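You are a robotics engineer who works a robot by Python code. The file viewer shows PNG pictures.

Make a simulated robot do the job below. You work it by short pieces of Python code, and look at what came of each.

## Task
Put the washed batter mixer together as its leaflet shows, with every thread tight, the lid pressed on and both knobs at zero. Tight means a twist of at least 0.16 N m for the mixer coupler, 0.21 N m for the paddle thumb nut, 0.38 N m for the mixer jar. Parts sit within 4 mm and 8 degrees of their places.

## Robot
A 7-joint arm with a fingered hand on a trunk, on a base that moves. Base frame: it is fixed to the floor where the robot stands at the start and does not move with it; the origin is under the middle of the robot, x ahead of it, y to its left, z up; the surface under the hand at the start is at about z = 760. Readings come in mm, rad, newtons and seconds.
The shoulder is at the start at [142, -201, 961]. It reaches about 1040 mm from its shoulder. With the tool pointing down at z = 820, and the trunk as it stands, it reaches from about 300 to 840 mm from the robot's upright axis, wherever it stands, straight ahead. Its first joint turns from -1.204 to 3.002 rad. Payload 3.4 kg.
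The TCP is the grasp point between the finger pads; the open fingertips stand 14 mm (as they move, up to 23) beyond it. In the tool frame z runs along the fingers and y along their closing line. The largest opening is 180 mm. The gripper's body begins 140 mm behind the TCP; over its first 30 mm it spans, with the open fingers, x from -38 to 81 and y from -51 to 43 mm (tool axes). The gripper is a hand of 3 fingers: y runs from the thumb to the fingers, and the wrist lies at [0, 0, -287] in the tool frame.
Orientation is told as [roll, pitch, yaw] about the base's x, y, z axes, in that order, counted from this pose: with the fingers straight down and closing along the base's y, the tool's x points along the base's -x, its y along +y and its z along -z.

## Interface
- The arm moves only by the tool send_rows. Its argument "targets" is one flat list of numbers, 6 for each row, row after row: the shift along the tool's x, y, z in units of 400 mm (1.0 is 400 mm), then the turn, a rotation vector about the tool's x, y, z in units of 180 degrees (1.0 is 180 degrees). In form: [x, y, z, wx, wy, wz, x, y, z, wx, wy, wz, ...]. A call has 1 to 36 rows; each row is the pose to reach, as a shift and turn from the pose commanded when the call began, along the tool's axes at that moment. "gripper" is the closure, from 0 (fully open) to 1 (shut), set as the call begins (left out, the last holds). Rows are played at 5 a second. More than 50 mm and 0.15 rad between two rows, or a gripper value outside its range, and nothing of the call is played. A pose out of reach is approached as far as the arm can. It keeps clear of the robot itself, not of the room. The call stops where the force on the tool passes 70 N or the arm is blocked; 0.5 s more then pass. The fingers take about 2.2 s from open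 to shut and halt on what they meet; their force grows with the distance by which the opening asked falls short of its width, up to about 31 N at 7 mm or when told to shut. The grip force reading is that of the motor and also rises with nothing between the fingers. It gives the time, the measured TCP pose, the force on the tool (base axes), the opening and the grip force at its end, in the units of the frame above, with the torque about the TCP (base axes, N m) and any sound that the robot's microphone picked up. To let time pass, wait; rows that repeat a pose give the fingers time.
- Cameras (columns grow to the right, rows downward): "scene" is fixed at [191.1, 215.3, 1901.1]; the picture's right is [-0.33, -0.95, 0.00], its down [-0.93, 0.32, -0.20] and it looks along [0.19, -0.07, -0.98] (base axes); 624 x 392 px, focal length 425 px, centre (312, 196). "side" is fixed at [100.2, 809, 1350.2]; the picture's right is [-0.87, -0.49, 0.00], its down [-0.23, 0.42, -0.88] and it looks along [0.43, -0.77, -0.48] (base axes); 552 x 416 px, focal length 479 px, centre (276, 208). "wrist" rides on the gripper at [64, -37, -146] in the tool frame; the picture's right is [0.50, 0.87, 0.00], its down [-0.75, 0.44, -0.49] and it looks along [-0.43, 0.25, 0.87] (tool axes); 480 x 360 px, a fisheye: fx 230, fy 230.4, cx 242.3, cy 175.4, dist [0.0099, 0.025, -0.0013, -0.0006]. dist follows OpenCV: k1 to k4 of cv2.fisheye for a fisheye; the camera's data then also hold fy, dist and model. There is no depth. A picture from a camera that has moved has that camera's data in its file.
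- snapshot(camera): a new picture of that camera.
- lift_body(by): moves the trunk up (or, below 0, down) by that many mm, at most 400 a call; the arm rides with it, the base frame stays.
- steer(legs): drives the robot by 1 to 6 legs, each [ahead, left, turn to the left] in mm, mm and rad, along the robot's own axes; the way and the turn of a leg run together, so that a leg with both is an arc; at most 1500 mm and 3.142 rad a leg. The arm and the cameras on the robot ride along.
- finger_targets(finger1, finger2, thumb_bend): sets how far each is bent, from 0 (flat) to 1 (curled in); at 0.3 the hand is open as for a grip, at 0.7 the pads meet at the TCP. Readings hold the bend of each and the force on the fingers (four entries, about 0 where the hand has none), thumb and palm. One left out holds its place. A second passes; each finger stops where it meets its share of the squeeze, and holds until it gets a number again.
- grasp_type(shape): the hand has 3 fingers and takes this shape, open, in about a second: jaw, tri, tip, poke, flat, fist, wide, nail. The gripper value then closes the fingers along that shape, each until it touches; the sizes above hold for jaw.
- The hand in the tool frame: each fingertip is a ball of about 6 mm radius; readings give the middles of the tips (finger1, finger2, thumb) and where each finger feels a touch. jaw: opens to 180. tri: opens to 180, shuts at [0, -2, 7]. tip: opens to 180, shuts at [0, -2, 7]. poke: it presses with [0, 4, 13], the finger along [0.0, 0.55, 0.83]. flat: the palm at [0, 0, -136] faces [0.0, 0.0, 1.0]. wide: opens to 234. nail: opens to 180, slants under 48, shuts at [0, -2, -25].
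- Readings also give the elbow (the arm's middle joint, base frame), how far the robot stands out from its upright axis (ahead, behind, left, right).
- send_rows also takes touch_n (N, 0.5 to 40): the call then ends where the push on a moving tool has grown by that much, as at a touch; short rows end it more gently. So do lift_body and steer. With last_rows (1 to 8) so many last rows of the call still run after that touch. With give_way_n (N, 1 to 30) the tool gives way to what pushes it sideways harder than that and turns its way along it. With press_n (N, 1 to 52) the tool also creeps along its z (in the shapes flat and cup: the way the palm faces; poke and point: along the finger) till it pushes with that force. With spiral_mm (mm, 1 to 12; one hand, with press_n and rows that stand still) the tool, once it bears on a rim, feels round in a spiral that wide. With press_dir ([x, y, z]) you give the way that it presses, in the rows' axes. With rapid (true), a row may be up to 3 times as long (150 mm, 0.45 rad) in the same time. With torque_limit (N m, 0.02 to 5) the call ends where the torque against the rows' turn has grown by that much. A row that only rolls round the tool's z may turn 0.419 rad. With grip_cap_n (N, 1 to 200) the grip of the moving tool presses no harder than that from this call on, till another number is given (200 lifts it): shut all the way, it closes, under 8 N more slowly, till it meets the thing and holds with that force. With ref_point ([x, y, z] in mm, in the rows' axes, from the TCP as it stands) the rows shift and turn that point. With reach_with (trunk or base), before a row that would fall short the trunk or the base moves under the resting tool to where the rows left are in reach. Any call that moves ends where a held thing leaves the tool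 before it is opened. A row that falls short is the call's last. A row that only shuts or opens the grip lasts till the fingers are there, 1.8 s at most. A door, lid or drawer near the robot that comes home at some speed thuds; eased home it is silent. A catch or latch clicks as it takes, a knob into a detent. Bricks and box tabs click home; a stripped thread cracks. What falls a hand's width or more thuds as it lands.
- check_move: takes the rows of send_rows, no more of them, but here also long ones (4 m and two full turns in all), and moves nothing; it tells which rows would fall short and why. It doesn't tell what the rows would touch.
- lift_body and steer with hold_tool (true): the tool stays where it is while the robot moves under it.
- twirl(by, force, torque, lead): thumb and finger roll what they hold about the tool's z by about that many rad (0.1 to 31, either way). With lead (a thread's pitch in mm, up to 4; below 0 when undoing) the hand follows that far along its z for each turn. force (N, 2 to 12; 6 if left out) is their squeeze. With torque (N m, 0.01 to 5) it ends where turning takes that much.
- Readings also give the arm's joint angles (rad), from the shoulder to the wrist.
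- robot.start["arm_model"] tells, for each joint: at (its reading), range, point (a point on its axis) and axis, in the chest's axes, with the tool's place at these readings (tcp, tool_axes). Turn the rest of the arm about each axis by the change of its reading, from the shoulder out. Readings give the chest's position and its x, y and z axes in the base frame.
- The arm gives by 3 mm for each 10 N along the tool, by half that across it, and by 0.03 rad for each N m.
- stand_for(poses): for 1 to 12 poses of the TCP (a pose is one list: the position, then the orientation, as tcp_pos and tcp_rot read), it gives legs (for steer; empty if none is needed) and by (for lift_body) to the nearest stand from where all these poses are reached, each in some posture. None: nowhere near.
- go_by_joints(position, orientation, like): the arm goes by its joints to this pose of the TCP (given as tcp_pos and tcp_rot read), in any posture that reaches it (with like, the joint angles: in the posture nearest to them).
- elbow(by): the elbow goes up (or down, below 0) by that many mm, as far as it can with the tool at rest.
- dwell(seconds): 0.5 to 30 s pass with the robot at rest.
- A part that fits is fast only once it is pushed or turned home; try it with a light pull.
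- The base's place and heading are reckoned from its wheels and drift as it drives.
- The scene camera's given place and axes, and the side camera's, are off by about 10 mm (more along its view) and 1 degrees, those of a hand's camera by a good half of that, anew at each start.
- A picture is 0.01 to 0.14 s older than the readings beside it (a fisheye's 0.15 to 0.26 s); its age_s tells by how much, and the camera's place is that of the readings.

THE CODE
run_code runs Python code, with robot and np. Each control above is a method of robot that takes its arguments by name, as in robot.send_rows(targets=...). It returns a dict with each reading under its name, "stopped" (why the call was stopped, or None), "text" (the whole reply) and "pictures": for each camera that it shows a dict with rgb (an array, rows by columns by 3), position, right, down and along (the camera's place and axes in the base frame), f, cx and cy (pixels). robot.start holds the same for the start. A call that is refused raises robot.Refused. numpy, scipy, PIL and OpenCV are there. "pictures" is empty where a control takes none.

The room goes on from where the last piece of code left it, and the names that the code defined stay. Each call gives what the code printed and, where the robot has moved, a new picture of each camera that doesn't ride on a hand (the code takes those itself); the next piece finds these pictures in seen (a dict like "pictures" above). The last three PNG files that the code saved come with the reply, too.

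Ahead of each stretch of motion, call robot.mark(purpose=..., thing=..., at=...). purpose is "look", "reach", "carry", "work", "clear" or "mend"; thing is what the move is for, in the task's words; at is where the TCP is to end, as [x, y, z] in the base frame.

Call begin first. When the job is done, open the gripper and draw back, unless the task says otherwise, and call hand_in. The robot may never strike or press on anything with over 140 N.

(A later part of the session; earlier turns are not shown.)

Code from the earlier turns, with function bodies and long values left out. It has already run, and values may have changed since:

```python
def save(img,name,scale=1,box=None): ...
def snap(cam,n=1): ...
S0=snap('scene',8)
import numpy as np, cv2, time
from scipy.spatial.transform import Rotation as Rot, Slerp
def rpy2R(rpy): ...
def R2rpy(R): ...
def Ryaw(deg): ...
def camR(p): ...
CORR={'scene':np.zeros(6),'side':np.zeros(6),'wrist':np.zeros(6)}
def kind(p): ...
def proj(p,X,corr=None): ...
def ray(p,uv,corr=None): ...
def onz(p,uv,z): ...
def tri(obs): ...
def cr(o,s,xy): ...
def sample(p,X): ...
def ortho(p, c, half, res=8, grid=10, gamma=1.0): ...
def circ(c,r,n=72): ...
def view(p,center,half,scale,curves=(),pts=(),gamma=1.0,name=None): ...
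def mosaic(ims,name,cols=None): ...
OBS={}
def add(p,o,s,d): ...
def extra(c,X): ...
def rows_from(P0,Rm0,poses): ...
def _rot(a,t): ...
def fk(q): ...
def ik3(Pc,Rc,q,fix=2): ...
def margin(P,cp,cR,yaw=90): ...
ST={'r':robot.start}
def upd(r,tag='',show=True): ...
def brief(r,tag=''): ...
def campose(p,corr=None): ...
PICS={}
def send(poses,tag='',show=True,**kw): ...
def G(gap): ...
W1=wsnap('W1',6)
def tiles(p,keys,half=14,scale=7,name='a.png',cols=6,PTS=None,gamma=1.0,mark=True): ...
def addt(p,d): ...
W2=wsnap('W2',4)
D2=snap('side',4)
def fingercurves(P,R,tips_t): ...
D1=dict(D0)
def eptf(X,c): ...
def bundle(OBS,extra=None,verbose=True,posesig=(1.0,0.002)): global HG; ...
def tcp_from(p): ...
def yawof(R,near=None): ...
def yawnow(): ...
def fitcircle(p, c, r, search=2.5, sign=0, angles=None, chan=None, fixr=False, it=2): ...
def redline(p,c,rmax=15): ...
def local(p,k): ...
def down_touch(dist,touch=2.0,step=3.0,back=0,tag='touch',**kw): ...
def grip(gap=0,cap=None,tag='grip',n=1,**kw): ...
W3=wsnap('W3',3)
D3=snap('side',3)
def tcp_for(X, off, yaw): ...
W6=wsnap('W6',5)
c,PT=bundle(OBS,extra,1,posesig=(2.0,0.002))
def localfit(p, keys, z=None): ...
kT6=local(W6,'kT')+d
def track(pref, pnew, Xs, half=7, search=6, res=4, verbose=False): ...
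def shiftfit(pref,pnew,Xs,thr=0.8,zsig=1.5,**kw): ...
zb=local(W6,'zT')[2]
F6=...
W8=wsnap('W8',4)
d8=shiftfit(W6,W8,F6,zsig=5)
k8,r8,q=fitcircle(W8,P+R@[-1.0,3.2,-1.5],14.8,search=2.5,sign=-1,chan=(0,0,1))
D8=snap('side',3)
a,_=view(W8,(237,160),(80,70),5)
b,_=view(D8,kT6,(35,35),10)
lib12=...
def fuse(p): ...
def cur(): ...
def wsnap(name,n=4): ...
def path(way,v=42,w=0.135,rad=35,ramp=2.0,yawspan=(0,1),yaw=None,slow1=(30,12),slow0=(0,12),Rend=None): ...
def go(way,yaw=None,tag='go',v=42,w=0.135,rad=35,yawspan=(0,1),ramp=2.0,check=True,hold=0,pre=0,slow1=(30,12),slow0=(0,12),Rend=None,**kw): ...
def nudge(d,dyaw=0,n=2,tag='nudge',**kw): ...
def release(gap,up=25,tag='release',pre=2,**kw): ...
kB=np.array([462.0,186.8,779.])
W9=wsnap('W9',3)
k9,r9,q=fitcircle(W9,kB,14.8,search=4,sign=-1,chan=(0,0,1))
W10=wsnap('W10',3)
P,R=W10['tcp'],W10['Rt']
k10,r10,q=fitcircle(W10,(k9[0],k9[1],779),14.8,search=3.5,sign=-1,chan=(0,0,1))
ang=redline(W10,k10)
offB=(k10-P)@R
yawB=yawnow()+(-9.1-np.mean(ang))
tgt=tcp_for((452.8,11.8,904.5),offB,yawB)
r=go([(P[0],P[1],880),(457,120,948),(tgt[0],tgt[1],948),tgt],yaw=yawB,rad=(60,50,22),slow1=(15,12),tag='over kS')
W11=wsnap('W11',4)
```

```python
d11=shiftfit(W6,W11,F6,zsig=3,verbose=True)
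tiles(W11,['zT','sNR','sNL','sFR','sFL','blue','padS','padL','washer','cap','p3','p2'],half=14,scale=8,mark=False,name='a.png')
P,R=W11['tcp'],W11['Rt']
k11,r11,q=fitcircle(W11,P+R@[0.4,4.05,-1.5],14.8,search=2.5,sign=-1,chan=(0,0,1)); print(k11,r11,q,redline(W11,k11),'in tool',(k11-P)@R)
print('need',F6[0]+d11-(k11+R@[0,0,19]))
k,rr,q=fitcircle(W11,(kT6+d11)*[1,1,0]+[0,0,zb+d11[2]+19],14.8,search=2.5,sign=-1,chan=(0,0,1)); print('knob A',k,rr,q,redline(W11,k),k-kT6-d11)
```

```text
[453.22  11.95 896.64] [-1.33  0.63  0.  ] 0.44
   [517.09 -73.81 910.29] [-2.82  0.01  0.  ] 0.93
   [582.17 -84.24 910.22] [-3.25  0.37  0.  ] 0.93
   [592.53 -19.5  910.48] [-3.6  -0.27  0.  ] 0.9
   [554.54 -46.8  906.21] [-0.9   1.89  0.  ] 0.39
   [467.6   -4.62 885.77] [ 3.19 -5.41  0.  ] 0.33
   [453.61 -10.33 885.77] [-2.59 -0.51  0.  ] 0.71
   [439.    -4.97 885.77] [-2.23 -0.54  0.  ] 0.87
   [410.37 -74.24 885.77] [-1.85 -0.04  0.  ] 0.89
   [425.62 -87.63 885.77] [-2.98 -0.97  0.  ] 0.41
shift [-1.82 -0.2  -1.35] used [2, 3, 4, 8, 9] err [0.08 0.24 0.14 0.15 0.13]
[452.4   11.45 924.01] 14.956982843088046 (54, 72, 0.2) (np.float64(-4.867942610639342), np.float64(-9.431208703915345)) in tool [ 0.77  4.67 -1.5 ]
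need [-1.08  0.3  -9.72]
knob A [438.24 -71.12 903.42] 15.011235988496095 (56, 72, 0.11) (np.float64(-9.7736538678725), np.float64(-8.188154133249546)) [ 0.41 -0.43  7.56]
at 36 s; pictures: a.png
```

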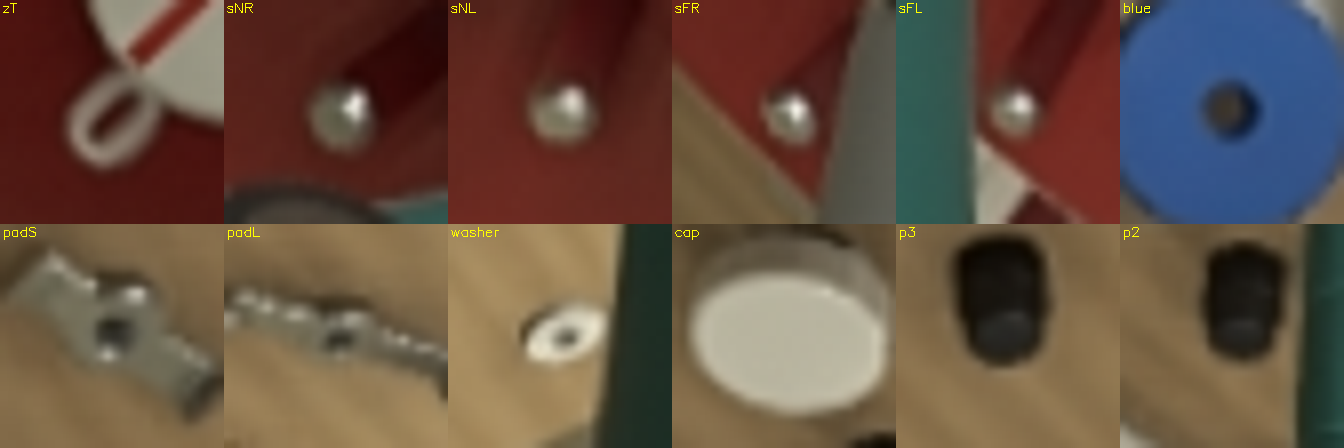

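```python
addt(W11,dict(zT=(114,123),sNR=(341,118),sNL=(563,113),sFR=(789,116),sFL=(1016,112),blue=(1231,110),padS=(114,333),padL=(340,340),washer=(566,337),cap=(790,342),p3=(1003,337),p2=(1242,339)))
robot.mark(purpose='work',thing='knob',at=[453,7,902])
P,R=cur()
try:
    r=send([(P+[-1.1,0.3,-3],R)]*3,'press',press_n=18,spiral_mm=3)
except robot.Refused as e:
    print('refused',e)
    r=nudge([-1.1,0.3,-4],n=1)
    r=upd(robot.send_rows(targets=[0.]*6*3,press_n=18,spiral_mm=3),'press')
W12=wsnap('W12',3); D8=snap('side',2)
P,R=W12['tcp'],W12['Rt']
k,rr,q=fitcircle(W12,P+R@[0.77,4.6,-2],14.8,search=2.5,sign=-1,chan=(0,0,1)); print(k,rr,q,redline(W12,k))
a,_=view(W12,(237,130),(110,100),4); b,_=view(D8,F6[0],(40,40),10); mosaic([a,b],'a.png')
```

```text
[press] t=38.8 P=[453.4   8.3 901.3] rpy=[ 1.66  0.06 13.87] F=[-0.9  0.7  3.5] T=[0.09, 0.05, 0.03] gap=31.4 ff=30.6 stop=stopped in row 3: it sank and bears again, or is held from two sides; the commanded pose is now the measured one
     tips [[17.6, 12.0, 5.9], [-17.1, 11.3, 6.9], [0.1, -16.2, 4.8]] ffs [32.3, 29.9, 0.0, 0.0, 31.2, 0.1] q [ 2.1   1.   -1.62  2.   -1.31  1.67  2.34]
     >> mean force: [-0.17, 1.42, 3.96] | touch: [[16.0, 9.7, 6.1], [-15.7, 9.9, 5.8], [-0.2, -13.8, 5.3]] | joints allow a turn about the tool's z of: [0.698, -5.236] | the tool went since the first touch: [-0.1, 0.3, -0.4] | heard: snap | stopped in row 3: it sank and bears again, or is held from two sides; the commanded pose is now the measured one
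W12 tcp [453.71   8.51 901.75] rpy [ 1.84 -0.13 13.91]
[452.66  12.35 903.9 ] 15.063560525647533 (57, 72, 0.15) (np.float64(-7.57479358735501), np.float64(-10.490573326878135))
at 39 s; pictures: scene, side, a.png
```

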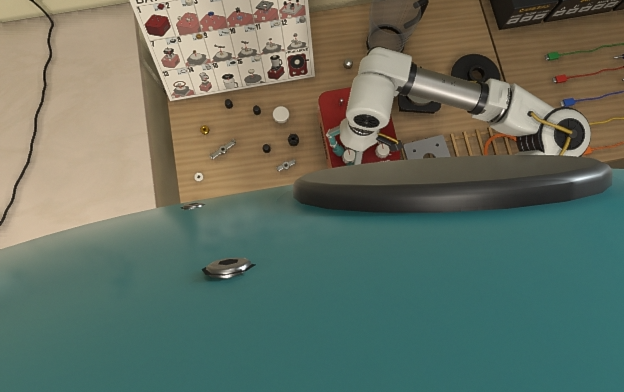

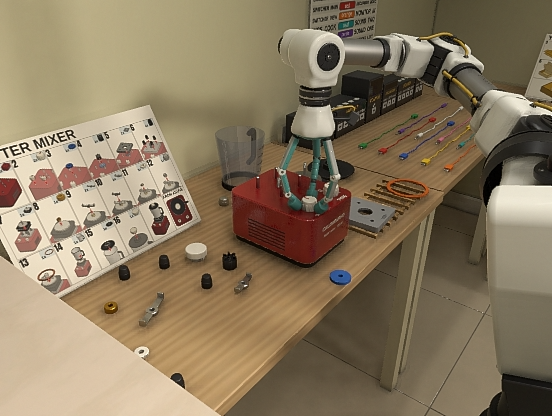

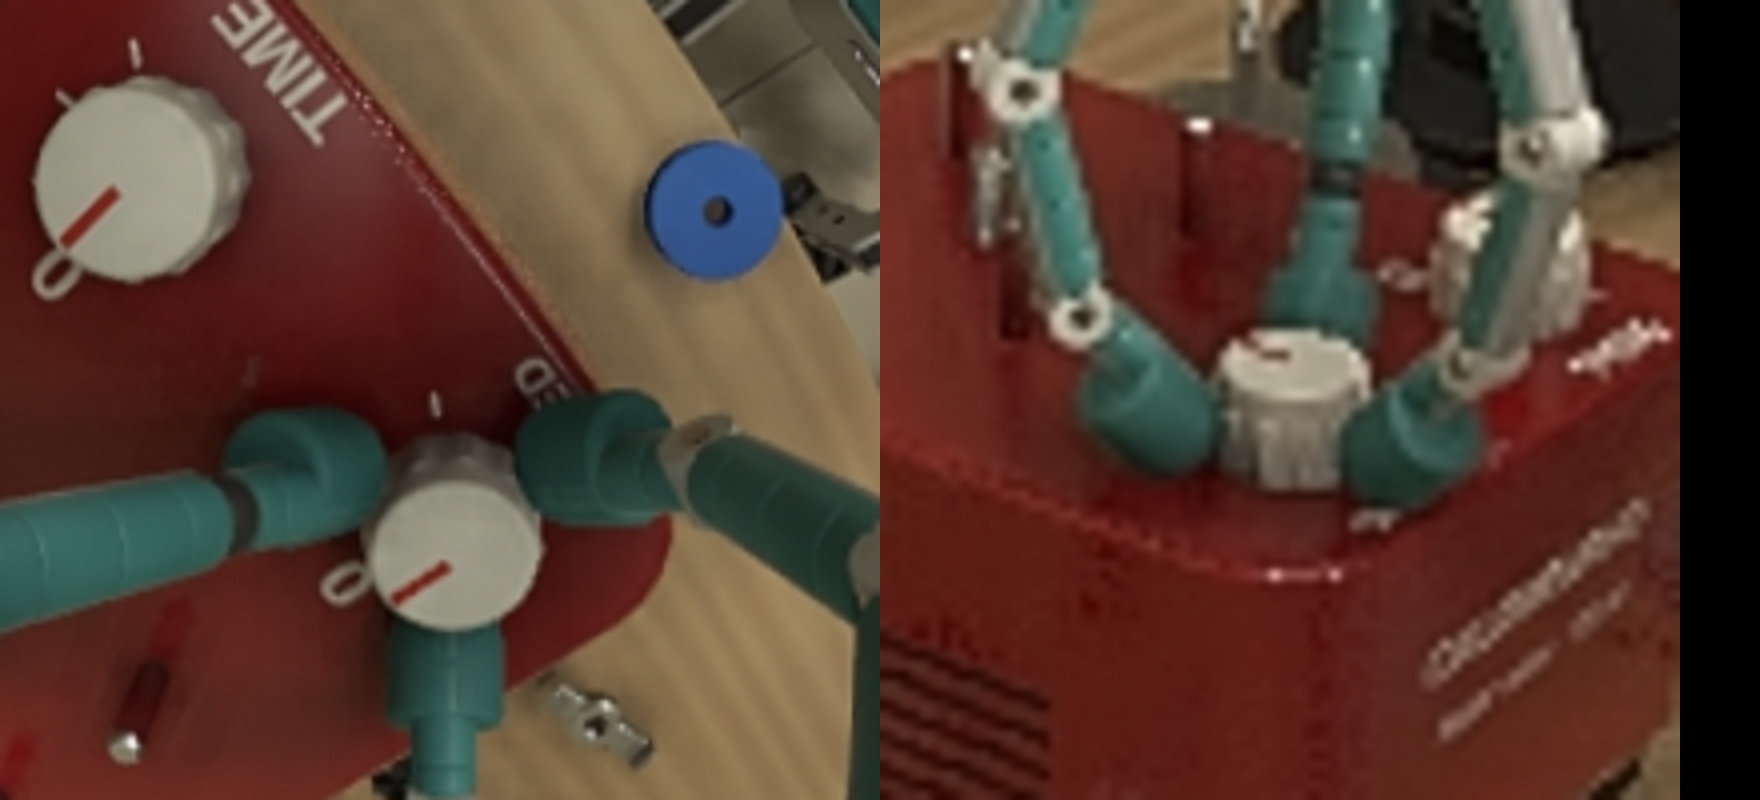

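```python
c,PT=bundle(OBS,extra,1,posesig=(1.5,0.002)); CORR.update(c)
def truepose(p):
    d=p['D']; return p['tcp']-d[:3], p['Rt']
def ball(c,r,p):
    t,_=campose(p)[1],0; v=(c-t)/np.linalg.norm(c-t); a=np.cross(v,[0,0,1.]); a/=np.linalg.norm(a); b=np.cross(v,a)
    th=np.linspace(0,2*np.pi,30); return c+r*(np.outer(np.cos(th),a)+np.outer(np.sin(th),b))
ims=[]
for Dp,Wp in ((D3,W3),(D2,W2),(D8,W12)):
    P,R=truepose(Wp); tips=Wp['tips']@R.T+P
    a,_=view(Dp,P,(32,32),10,curves=[ball(t,6.3,Dp) for t in tips],pts=list(tips)); ims.append(a)
P,R=W1['tcp']-W1['D'][:3],W1['Rt']; tips=W1['tips']@R.T+P
a,_=view(D1,tips[1],(32,32),10,curves=[ball(t,6.3,D1) for t in tips],pts=list(tips)); ims.append(a)
mosaic(ims,'a.png',2)
mosaic([ortho(S0,(500,-40,884.5),140,res=3,grid=20),ortho(W1,(380,42,762),70,res=6,grid=10)],'b.png')
```

```text
cost 78.07845489557992
scene [-0.67 -1.63  6.11] [0.09 0.67 0.58]
side [-1.85 -2.57  5.25] [ 0.2   0.75 -0.57]
wrist [ 4.96 -0.66 -1.1 ] [ 0.1  -0.03  0.02]
wrist sd [0.35 1.96 3.38] [0.11 0.11 0.13] ep [-0.7  -4.29] -0.12751431154162435
scene n 21 rms 0.30 worst p4 0.75 
side n 28 rms 0.28 worst jshaft 0.70 
W1 n 17 rms 0.36 worst padL 0.71 [ 0.24 -3.59 -2.2   0.08  0.14  0.03]
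W2 n 8 rms 0.28 worst p3 0.53 [-0.84  1.87  0.69 -0.04  0.   -0.03]
W0 n 25 rms 0.31 worst jshaft 0.87 [ 0.33 -0.07  0.38 -0.09 -0.06 -0.04]
W6 n 17 rms 0.23 worst brass 0.63 [ 1.79  0.54  0.89 -0.06 -0.07 -0.03]
W11 n 12 rms 0.23 worst p3 0.45 [-0.02  0.26  0.02  0.05 -0.03  0.06]
W3 n 4 rms 0.19 worst p4 0.33 [-1.   -0.13 -0.15  0.04  0.08 -0.1 ]
knobA [501.31 271.91 778.55]; knobB [462.15 186.43 778.82]; blue [360.3   41.89 767.04]; sFL [590.42 -19.9  909.27]; sFR [580.05 -84.81 909.09]; sNL [525.33  -9.57 909.23]; sNR [515.02 -74.45 909.35]; motor [552.49 -47.29 905.1 ]; kS [451.17  11.35 895.77]; kT [437.67 -71.04 896.3 ]; zS [477.71   7.2  884.61]; zT [464.53 -75.03 884.84]; cap [659.26 124.05 783.27]; brass [693.09 338.59 770.46]; washer [569.13 394.31 764.57]; padL [621.19 307.96 767.82]; padS [519.41 158.85 768.1 ]; p1 [743.03 251.01 783.44]; p2 [697.83 182.74 783.6 ]; p3 [581.78 193.65 783.48]; p4 [472.22 419.99 784.47]; hFR [ 429.19 -249.28  784.34]; hNR [ 363.97 -243.44  784.5 ]; hNL [ 369.83 -178.51  784.15]; hC [ 399.04 -213.57  784.57]; nut [ 747.33 -111.14  772.96]; jshaft [ 586.2  -259.93  854.28]; lid [ 583.73 -437.79  792.04]
at 39 s; pictures: a.png, b.png
```

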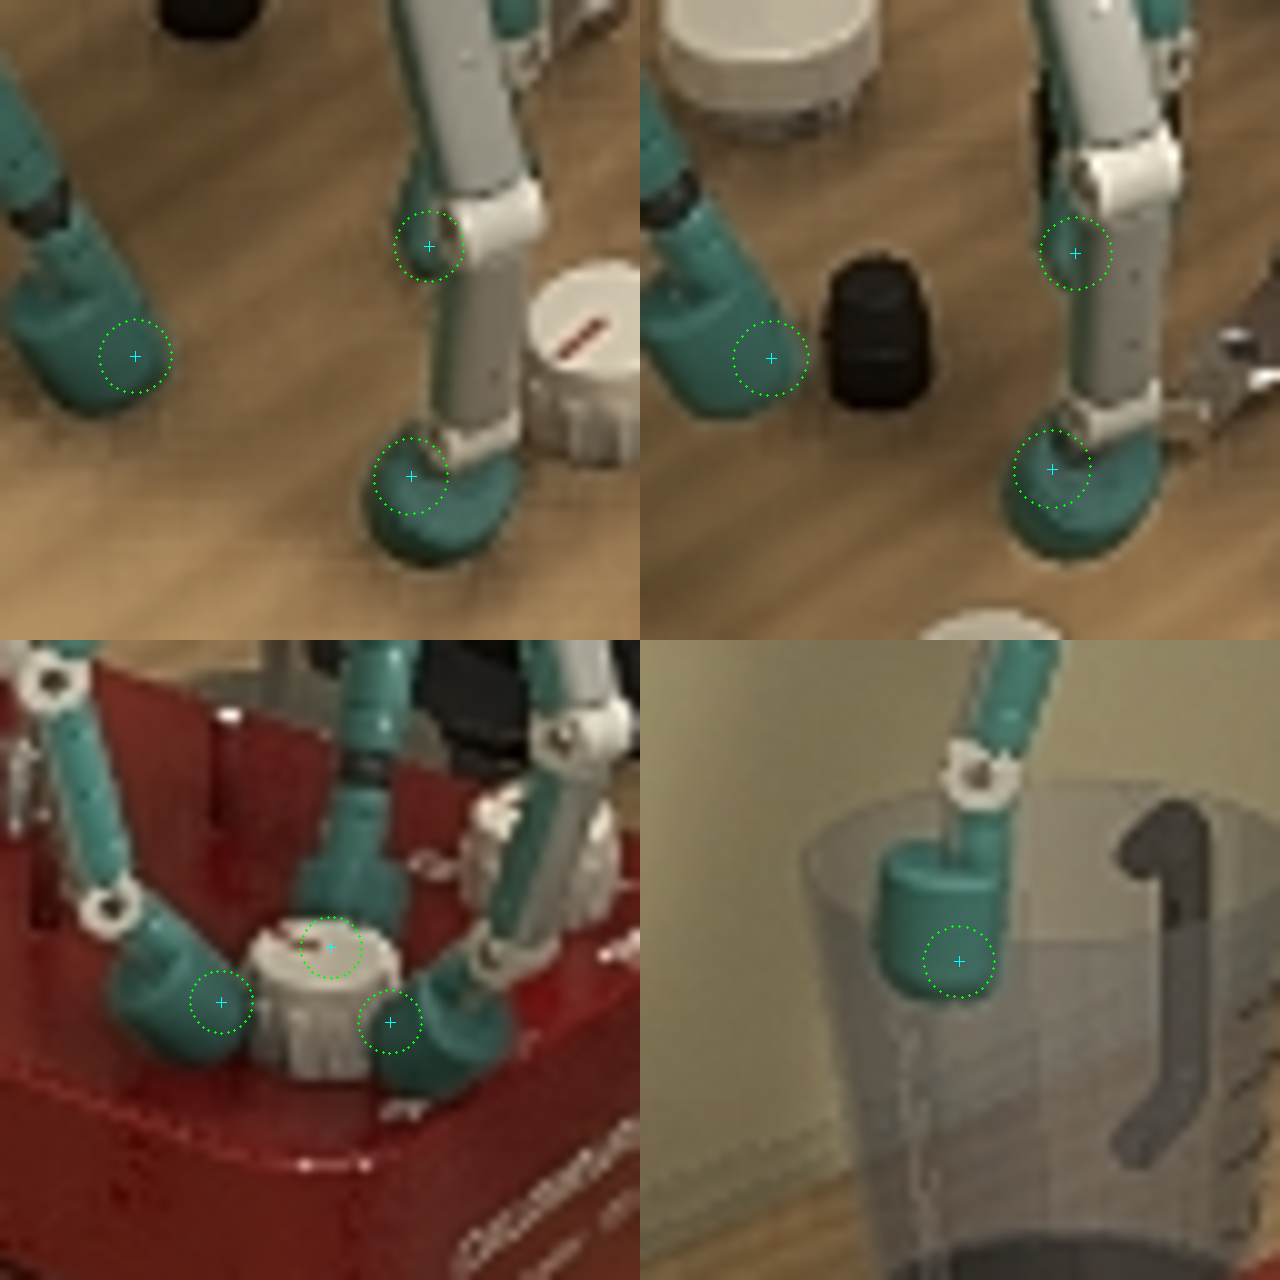

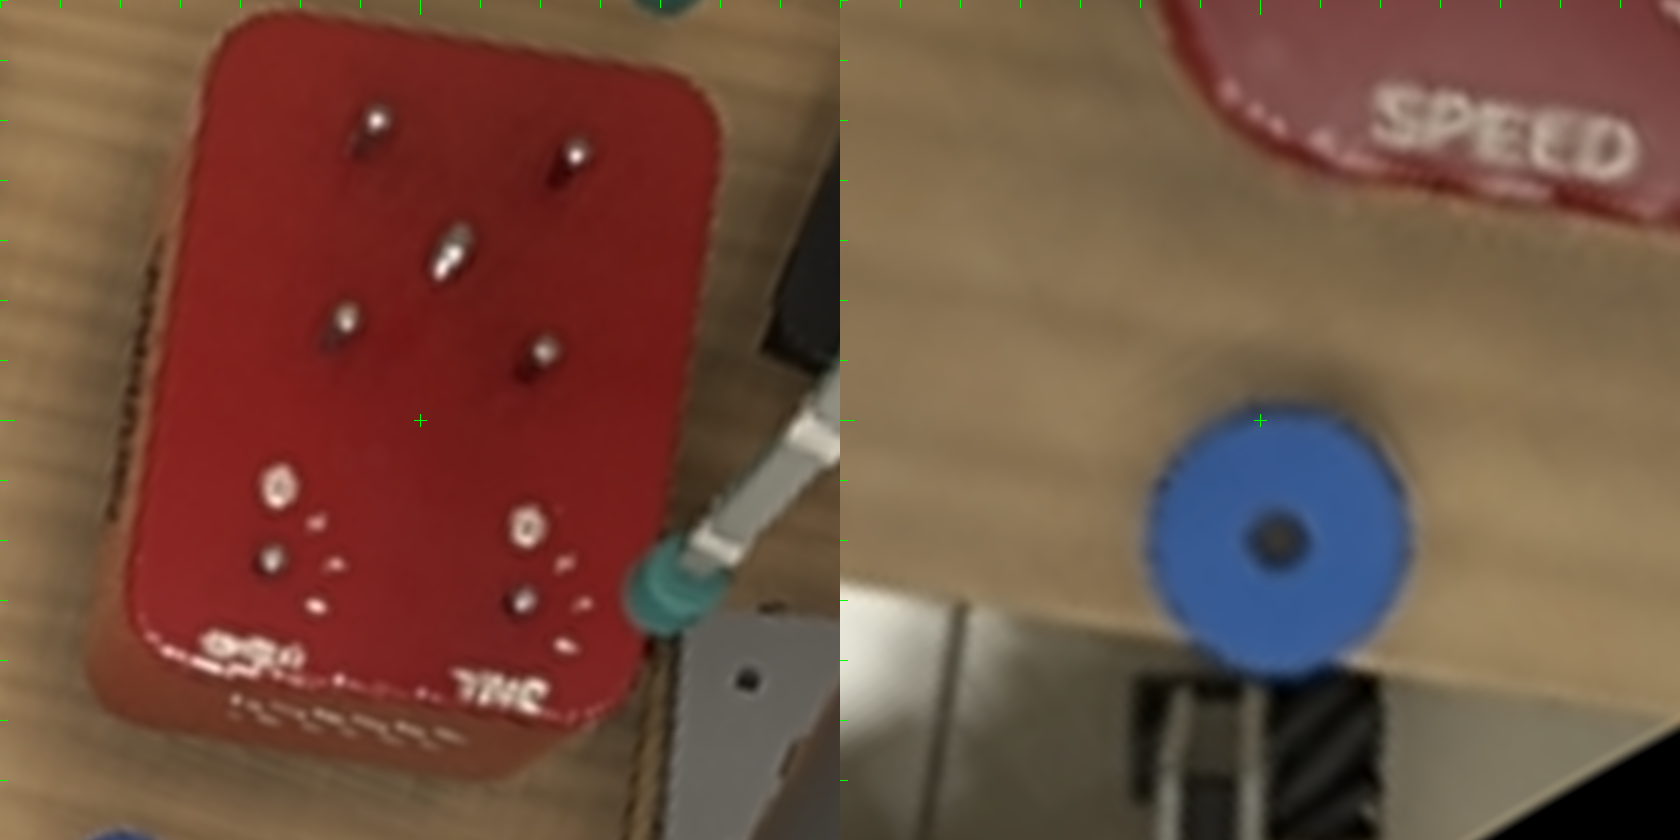

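```python
robot.mark(purpose='reach',thing='blue disc',at=[360,42,774])
P,R=cur()
r=go([(P[0],P[1],945),(360.3,42,945),(360.3,42,800)],yaw=16,pre=2,rad=(22,40),slow0=(10,12),slow1=(15,14),gripper=G(64),tag='over blue')
W13=wsnap('W13',4)
b13,rb,q=fitcircle(W13,(360.3,42,766.5),22,search=4,sign=-1,chan=(-1,0,1)); print(b13,rb,q)
h13,rh,q=fitcircle(W13,b13,4.8,search=2,sign=1,chan=(-1,0,1)); print(h13,rh,q)
view(W13,(240,180),(180,150),3,curves=[circ(b13,rb)],pts=[W13['tcp']*[1,1,0]+[0,0,766.5]],name='a.png');
```

```text
[over blue] t=43.2 P=[360.1  42.  798.4] rpy=[-0.29  0.17 15.93] F=[-0.1 -0.9 -0.2] T=[0.06, 0.05, -0.04] gap=64.1 ff=0.0 stop=None
     tips [[32.9, 19.3, 7.4], [-31.4, 18.7, 6.8], [0.4, -37.9, 6.8]] ffs [0.1, 0.0, 0.0, 0.1, 0.0, 0.0] q [ 1.96  0.98 -1.71  2.33 -1.51  1.52  2.63]
     >> joints allow a turn about the tool's z of: [0.349, -5.585]
W13 tcp [360.58  42.32 798.32] rpy [-0.16  0.06 15.88]
[359.82  42.13 766.5 ] 22.02791754972453 (46, 72, 0.25)
[360.39  42.61 766.5 ] 4.33923993240423 (65, 72, 0.12)
a.png origin (60, 30) scale 3
at 43 s; pictures: scene, side, a.png
```

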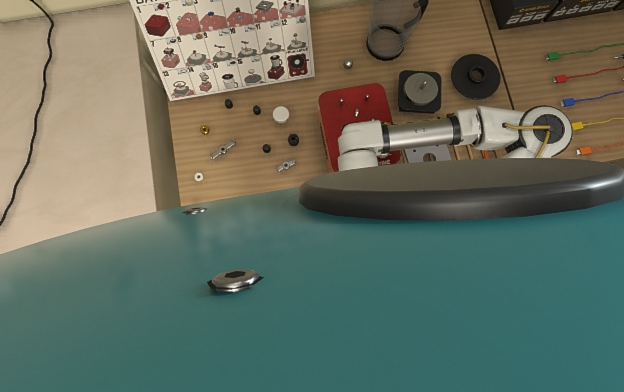

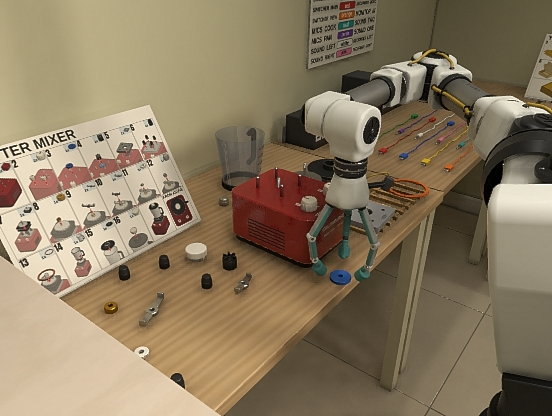

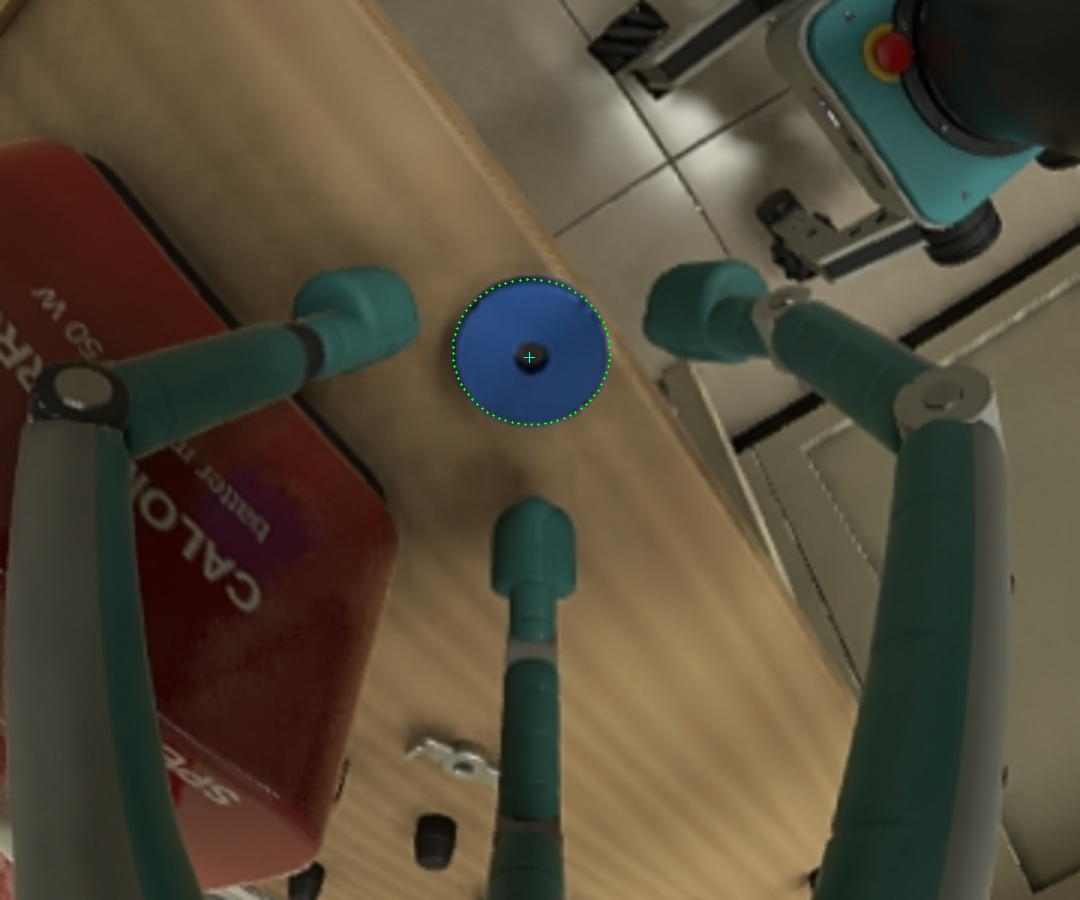

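```python
P,R=cur()
zs=[790,783,779,776.5,774.5,772.5,770.5]
r=send([(np.array([360.3,41.8,z]),Ryaw(16)) for z in zs],'touch',touch_n=2.0)
W14=wsnap('W14',2)
h,rh,q=fitcircle(W14,(360.3,42.5,766),4.4,search=3,sign=1,chan=(-1,0,1)); print(h,rh,q,(h-W14['tcp'])@W14['Rt'])
assert np.linalg.norm((h-W14['tcp'])[:2])<4 and q[0]>40
r=grip(0,cap=12,press_n=2.5)
W15=wsnap('W15',3); D8=snap('side',3)
h,rh,q=fitcircle(W15,h,4.4,search=3,sign=1,chan=(-1,0,1)); print(h,rh,q,(h-W15['tcp'])@W15['Rt'])
a,_=view(W15,(237,160),(80,70),5); b,_=view(D8,h,(35,35),10); mosaic([a,b],'a.png')
```

```text
[touch] t=45.5 P=[361.3  41.8 774.2] rpy=[ 0.    0.06 15.93] F=[-0.3  0.6  0.1] T=[0.02, 0.0, 0.03] gap=63.7 ff=0.0 stop=stopped in row 7: the force on the tool changed by as much as was asked; the commanded pose now lies on the row's line, as far along as the tool got
     tips [[32.9, 19.3, 7.4], [-31.4, 18.7, 6.8], [0.4, -37.9, 6.8]] ffs [0.1, 1.6, 0.1, 0.0, 0.0, 0.1] q [ 1.93  0.98 -1.75  2.33 -1.57  1.48  2.64]
     >> touch: [-, [-33.0, 19.0, 13.5], -] | joints allow a turn about the tool's z of: [0.349, -5.585] | stopped in row 7: the force on the tool changed by as much as was asked; the commanded pose now lies on the row's line, as far along as the tool got
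W14 tcp [361.11  41.52 774.33] rpy [-0.15 -0.02 15.88]
[361.04  42.55 766.  ] 4.367209519784209 (54, 72, 0.1) [-0.21  1.04  8.33]
[grip] t=48.2 P=[361.   41.9 773.7] rpy=[-0.11  0.06 15.81] F=[-0.6 -0.1  1.8] T=[-0.01, -0.03, -0.01] gap=40.2 ff=12.8 stop=None
     tips [[22.1, 11.3, 7.4], [-22.6, 12.6, 7.1], [-0.1, -24.1, 6.8]] ffs [10.8, 12.0, 0.1, 0.0, 11.2, 0.0] q [ 1.93  0.98 -1.75  2.33 -1.57  1.48  2.64]
     >> touch: [[18.3, 10.7, 6.2], [-20.6, 11.6, 7.8], [0.2, -19.8, 6.8]] | joints allow a turn about the tool's z of: [0.349, -5.585]
W15 tcp [360.82  41.6  773.82] rpy [-0.22  0.05 15.86]
[360.92  43.52 766.  ] 4.198119451310958 (53, 72, 0.14) [-0.63  1.85  7.81]
at 48 s; pictures: scene, side, a.png
```

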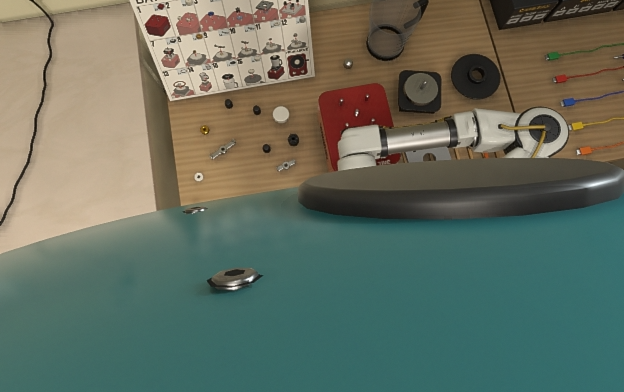

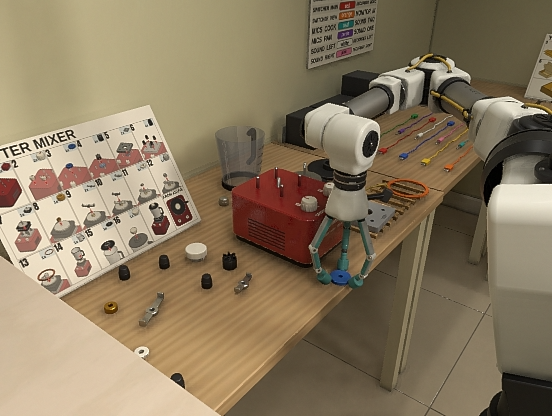

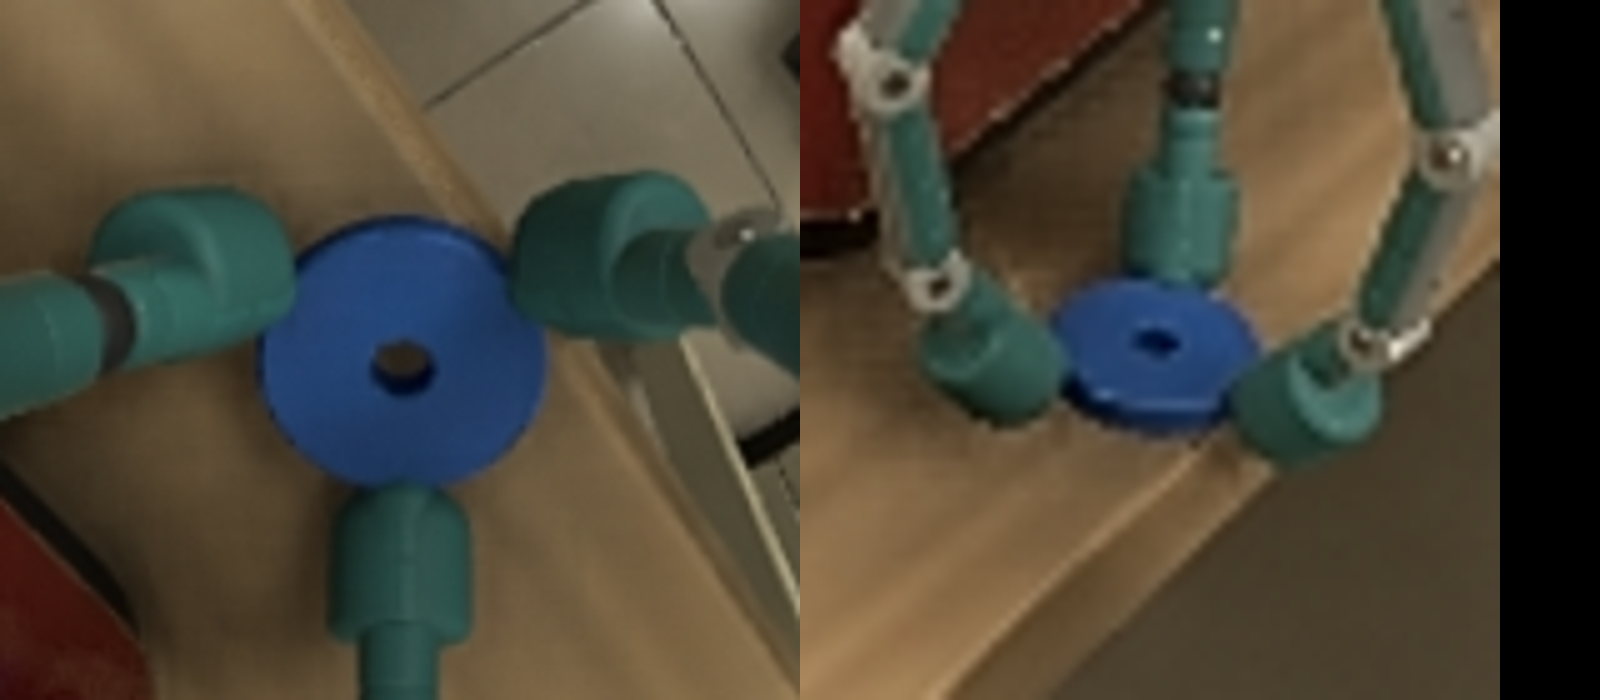

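```python
offD=np.array([-0.6,1.9,13.6])
tgt=tcp_for((553,-47,921),offD,81)
robot.mark(purpose='carry',thing='blue disc',at=[float(tgt[0]),float(tgt[1]),899])
P,R=cur()
r=go([(P[0],P[1],950),(tgt[0]-25,tgt[1]+12,950),tgt],yaw=81,rad=(45,25),slow0=(16,8),slow1=(10,12),yawspan=(0.27,0.97),tag='over motor')
W16=wsnap('W16',4)
view(W16,(240,170),(180,150),4,pts=[PT[k] for k in PT],name='a.png');
```

```text
[over motor] t=52.1 P=[554.9 -48.  934. ] rpy=[ 0.    0.   81.07] F=[-0.2 -0.1 -0.4] T=[-0.01, -0.01, 0.02] gap=37.9 ff=12.3 stop=None
     tips [[20.2, 9.3, 6.8], [-23.3, 12.7, 5.8], [0.3, -20.0, 5.7]] ffs [10.0, 10.1, 0.0, 0.1, 10.4, 0.0] q [ 1.95  0.94 -1.46  1.64 -1.45  1.82  0.87]
     >> touch: [[18.4, 9.0, 6.7], [-19.9, 11.8, 6.4], [0.5, -21.5, 12.0]] | joints allow a turn about the tool's z of: [2.094, -3.84]
W16 tcp [554.49 -48.08 934.3 ] rpy [-0.   -0.08 81.15]
a.png origin (60, 20) scale 4
at 52 s; pictures: scene, side, a.png
```

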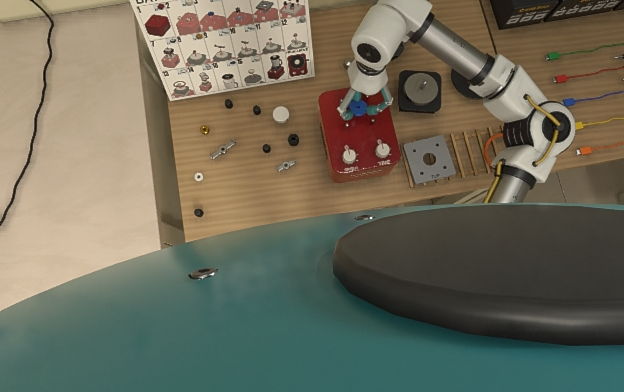

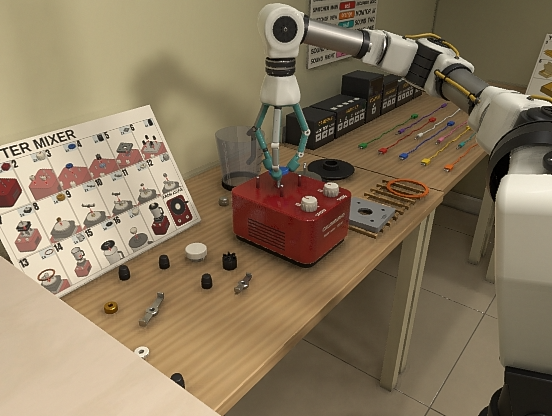

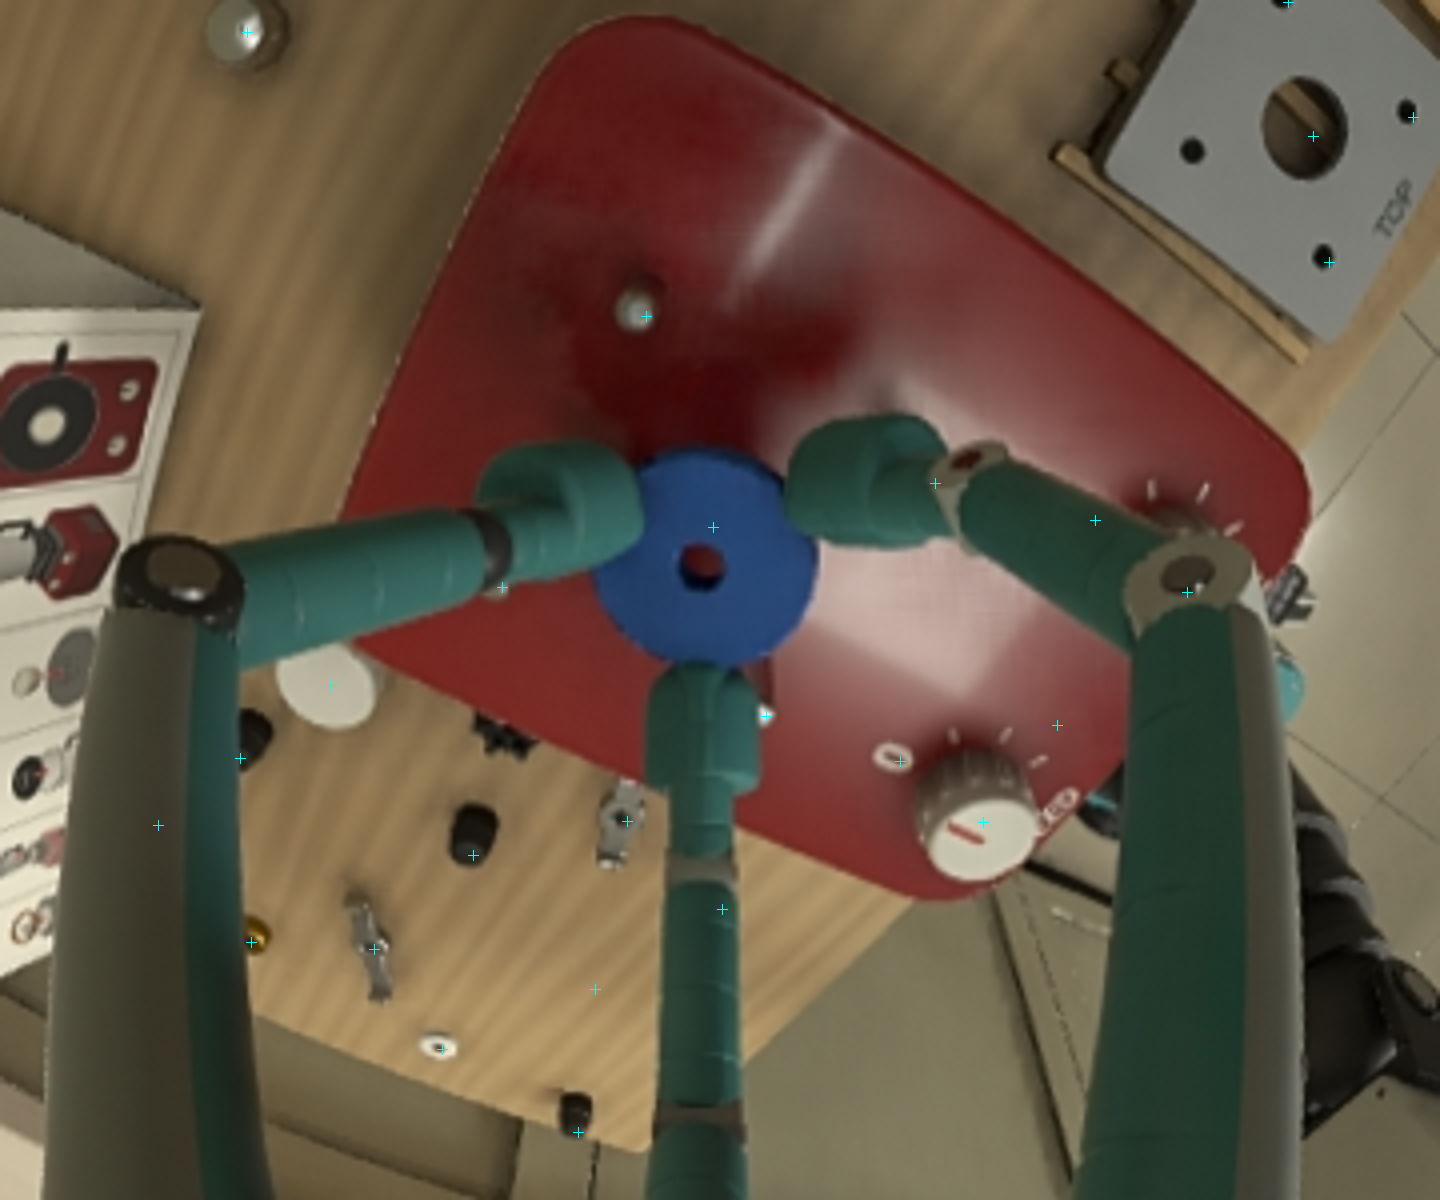

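```python
D16=snap('side',4); S16=snap('scene',4)
tiles(W16,['sFR','sFL','sNL','zS','hNL','hFR','hC','hNR','nut','padS','washer','p3'],half=14,scale=8,mark=False,name='a.png')
a,o=view(W16,(236,158),(40,40),10); print(o); b,o=view(D16,(553,-47,922),(28,28),14); print(o); c_,o=view(S16,(553,-47,922),(20,20),14); print(o); mosaic([a,b,c_],'b.png')
```

```text
(196, 118)
(251, 143)
(338, 88)
at 52 s; pictures: a.png
```

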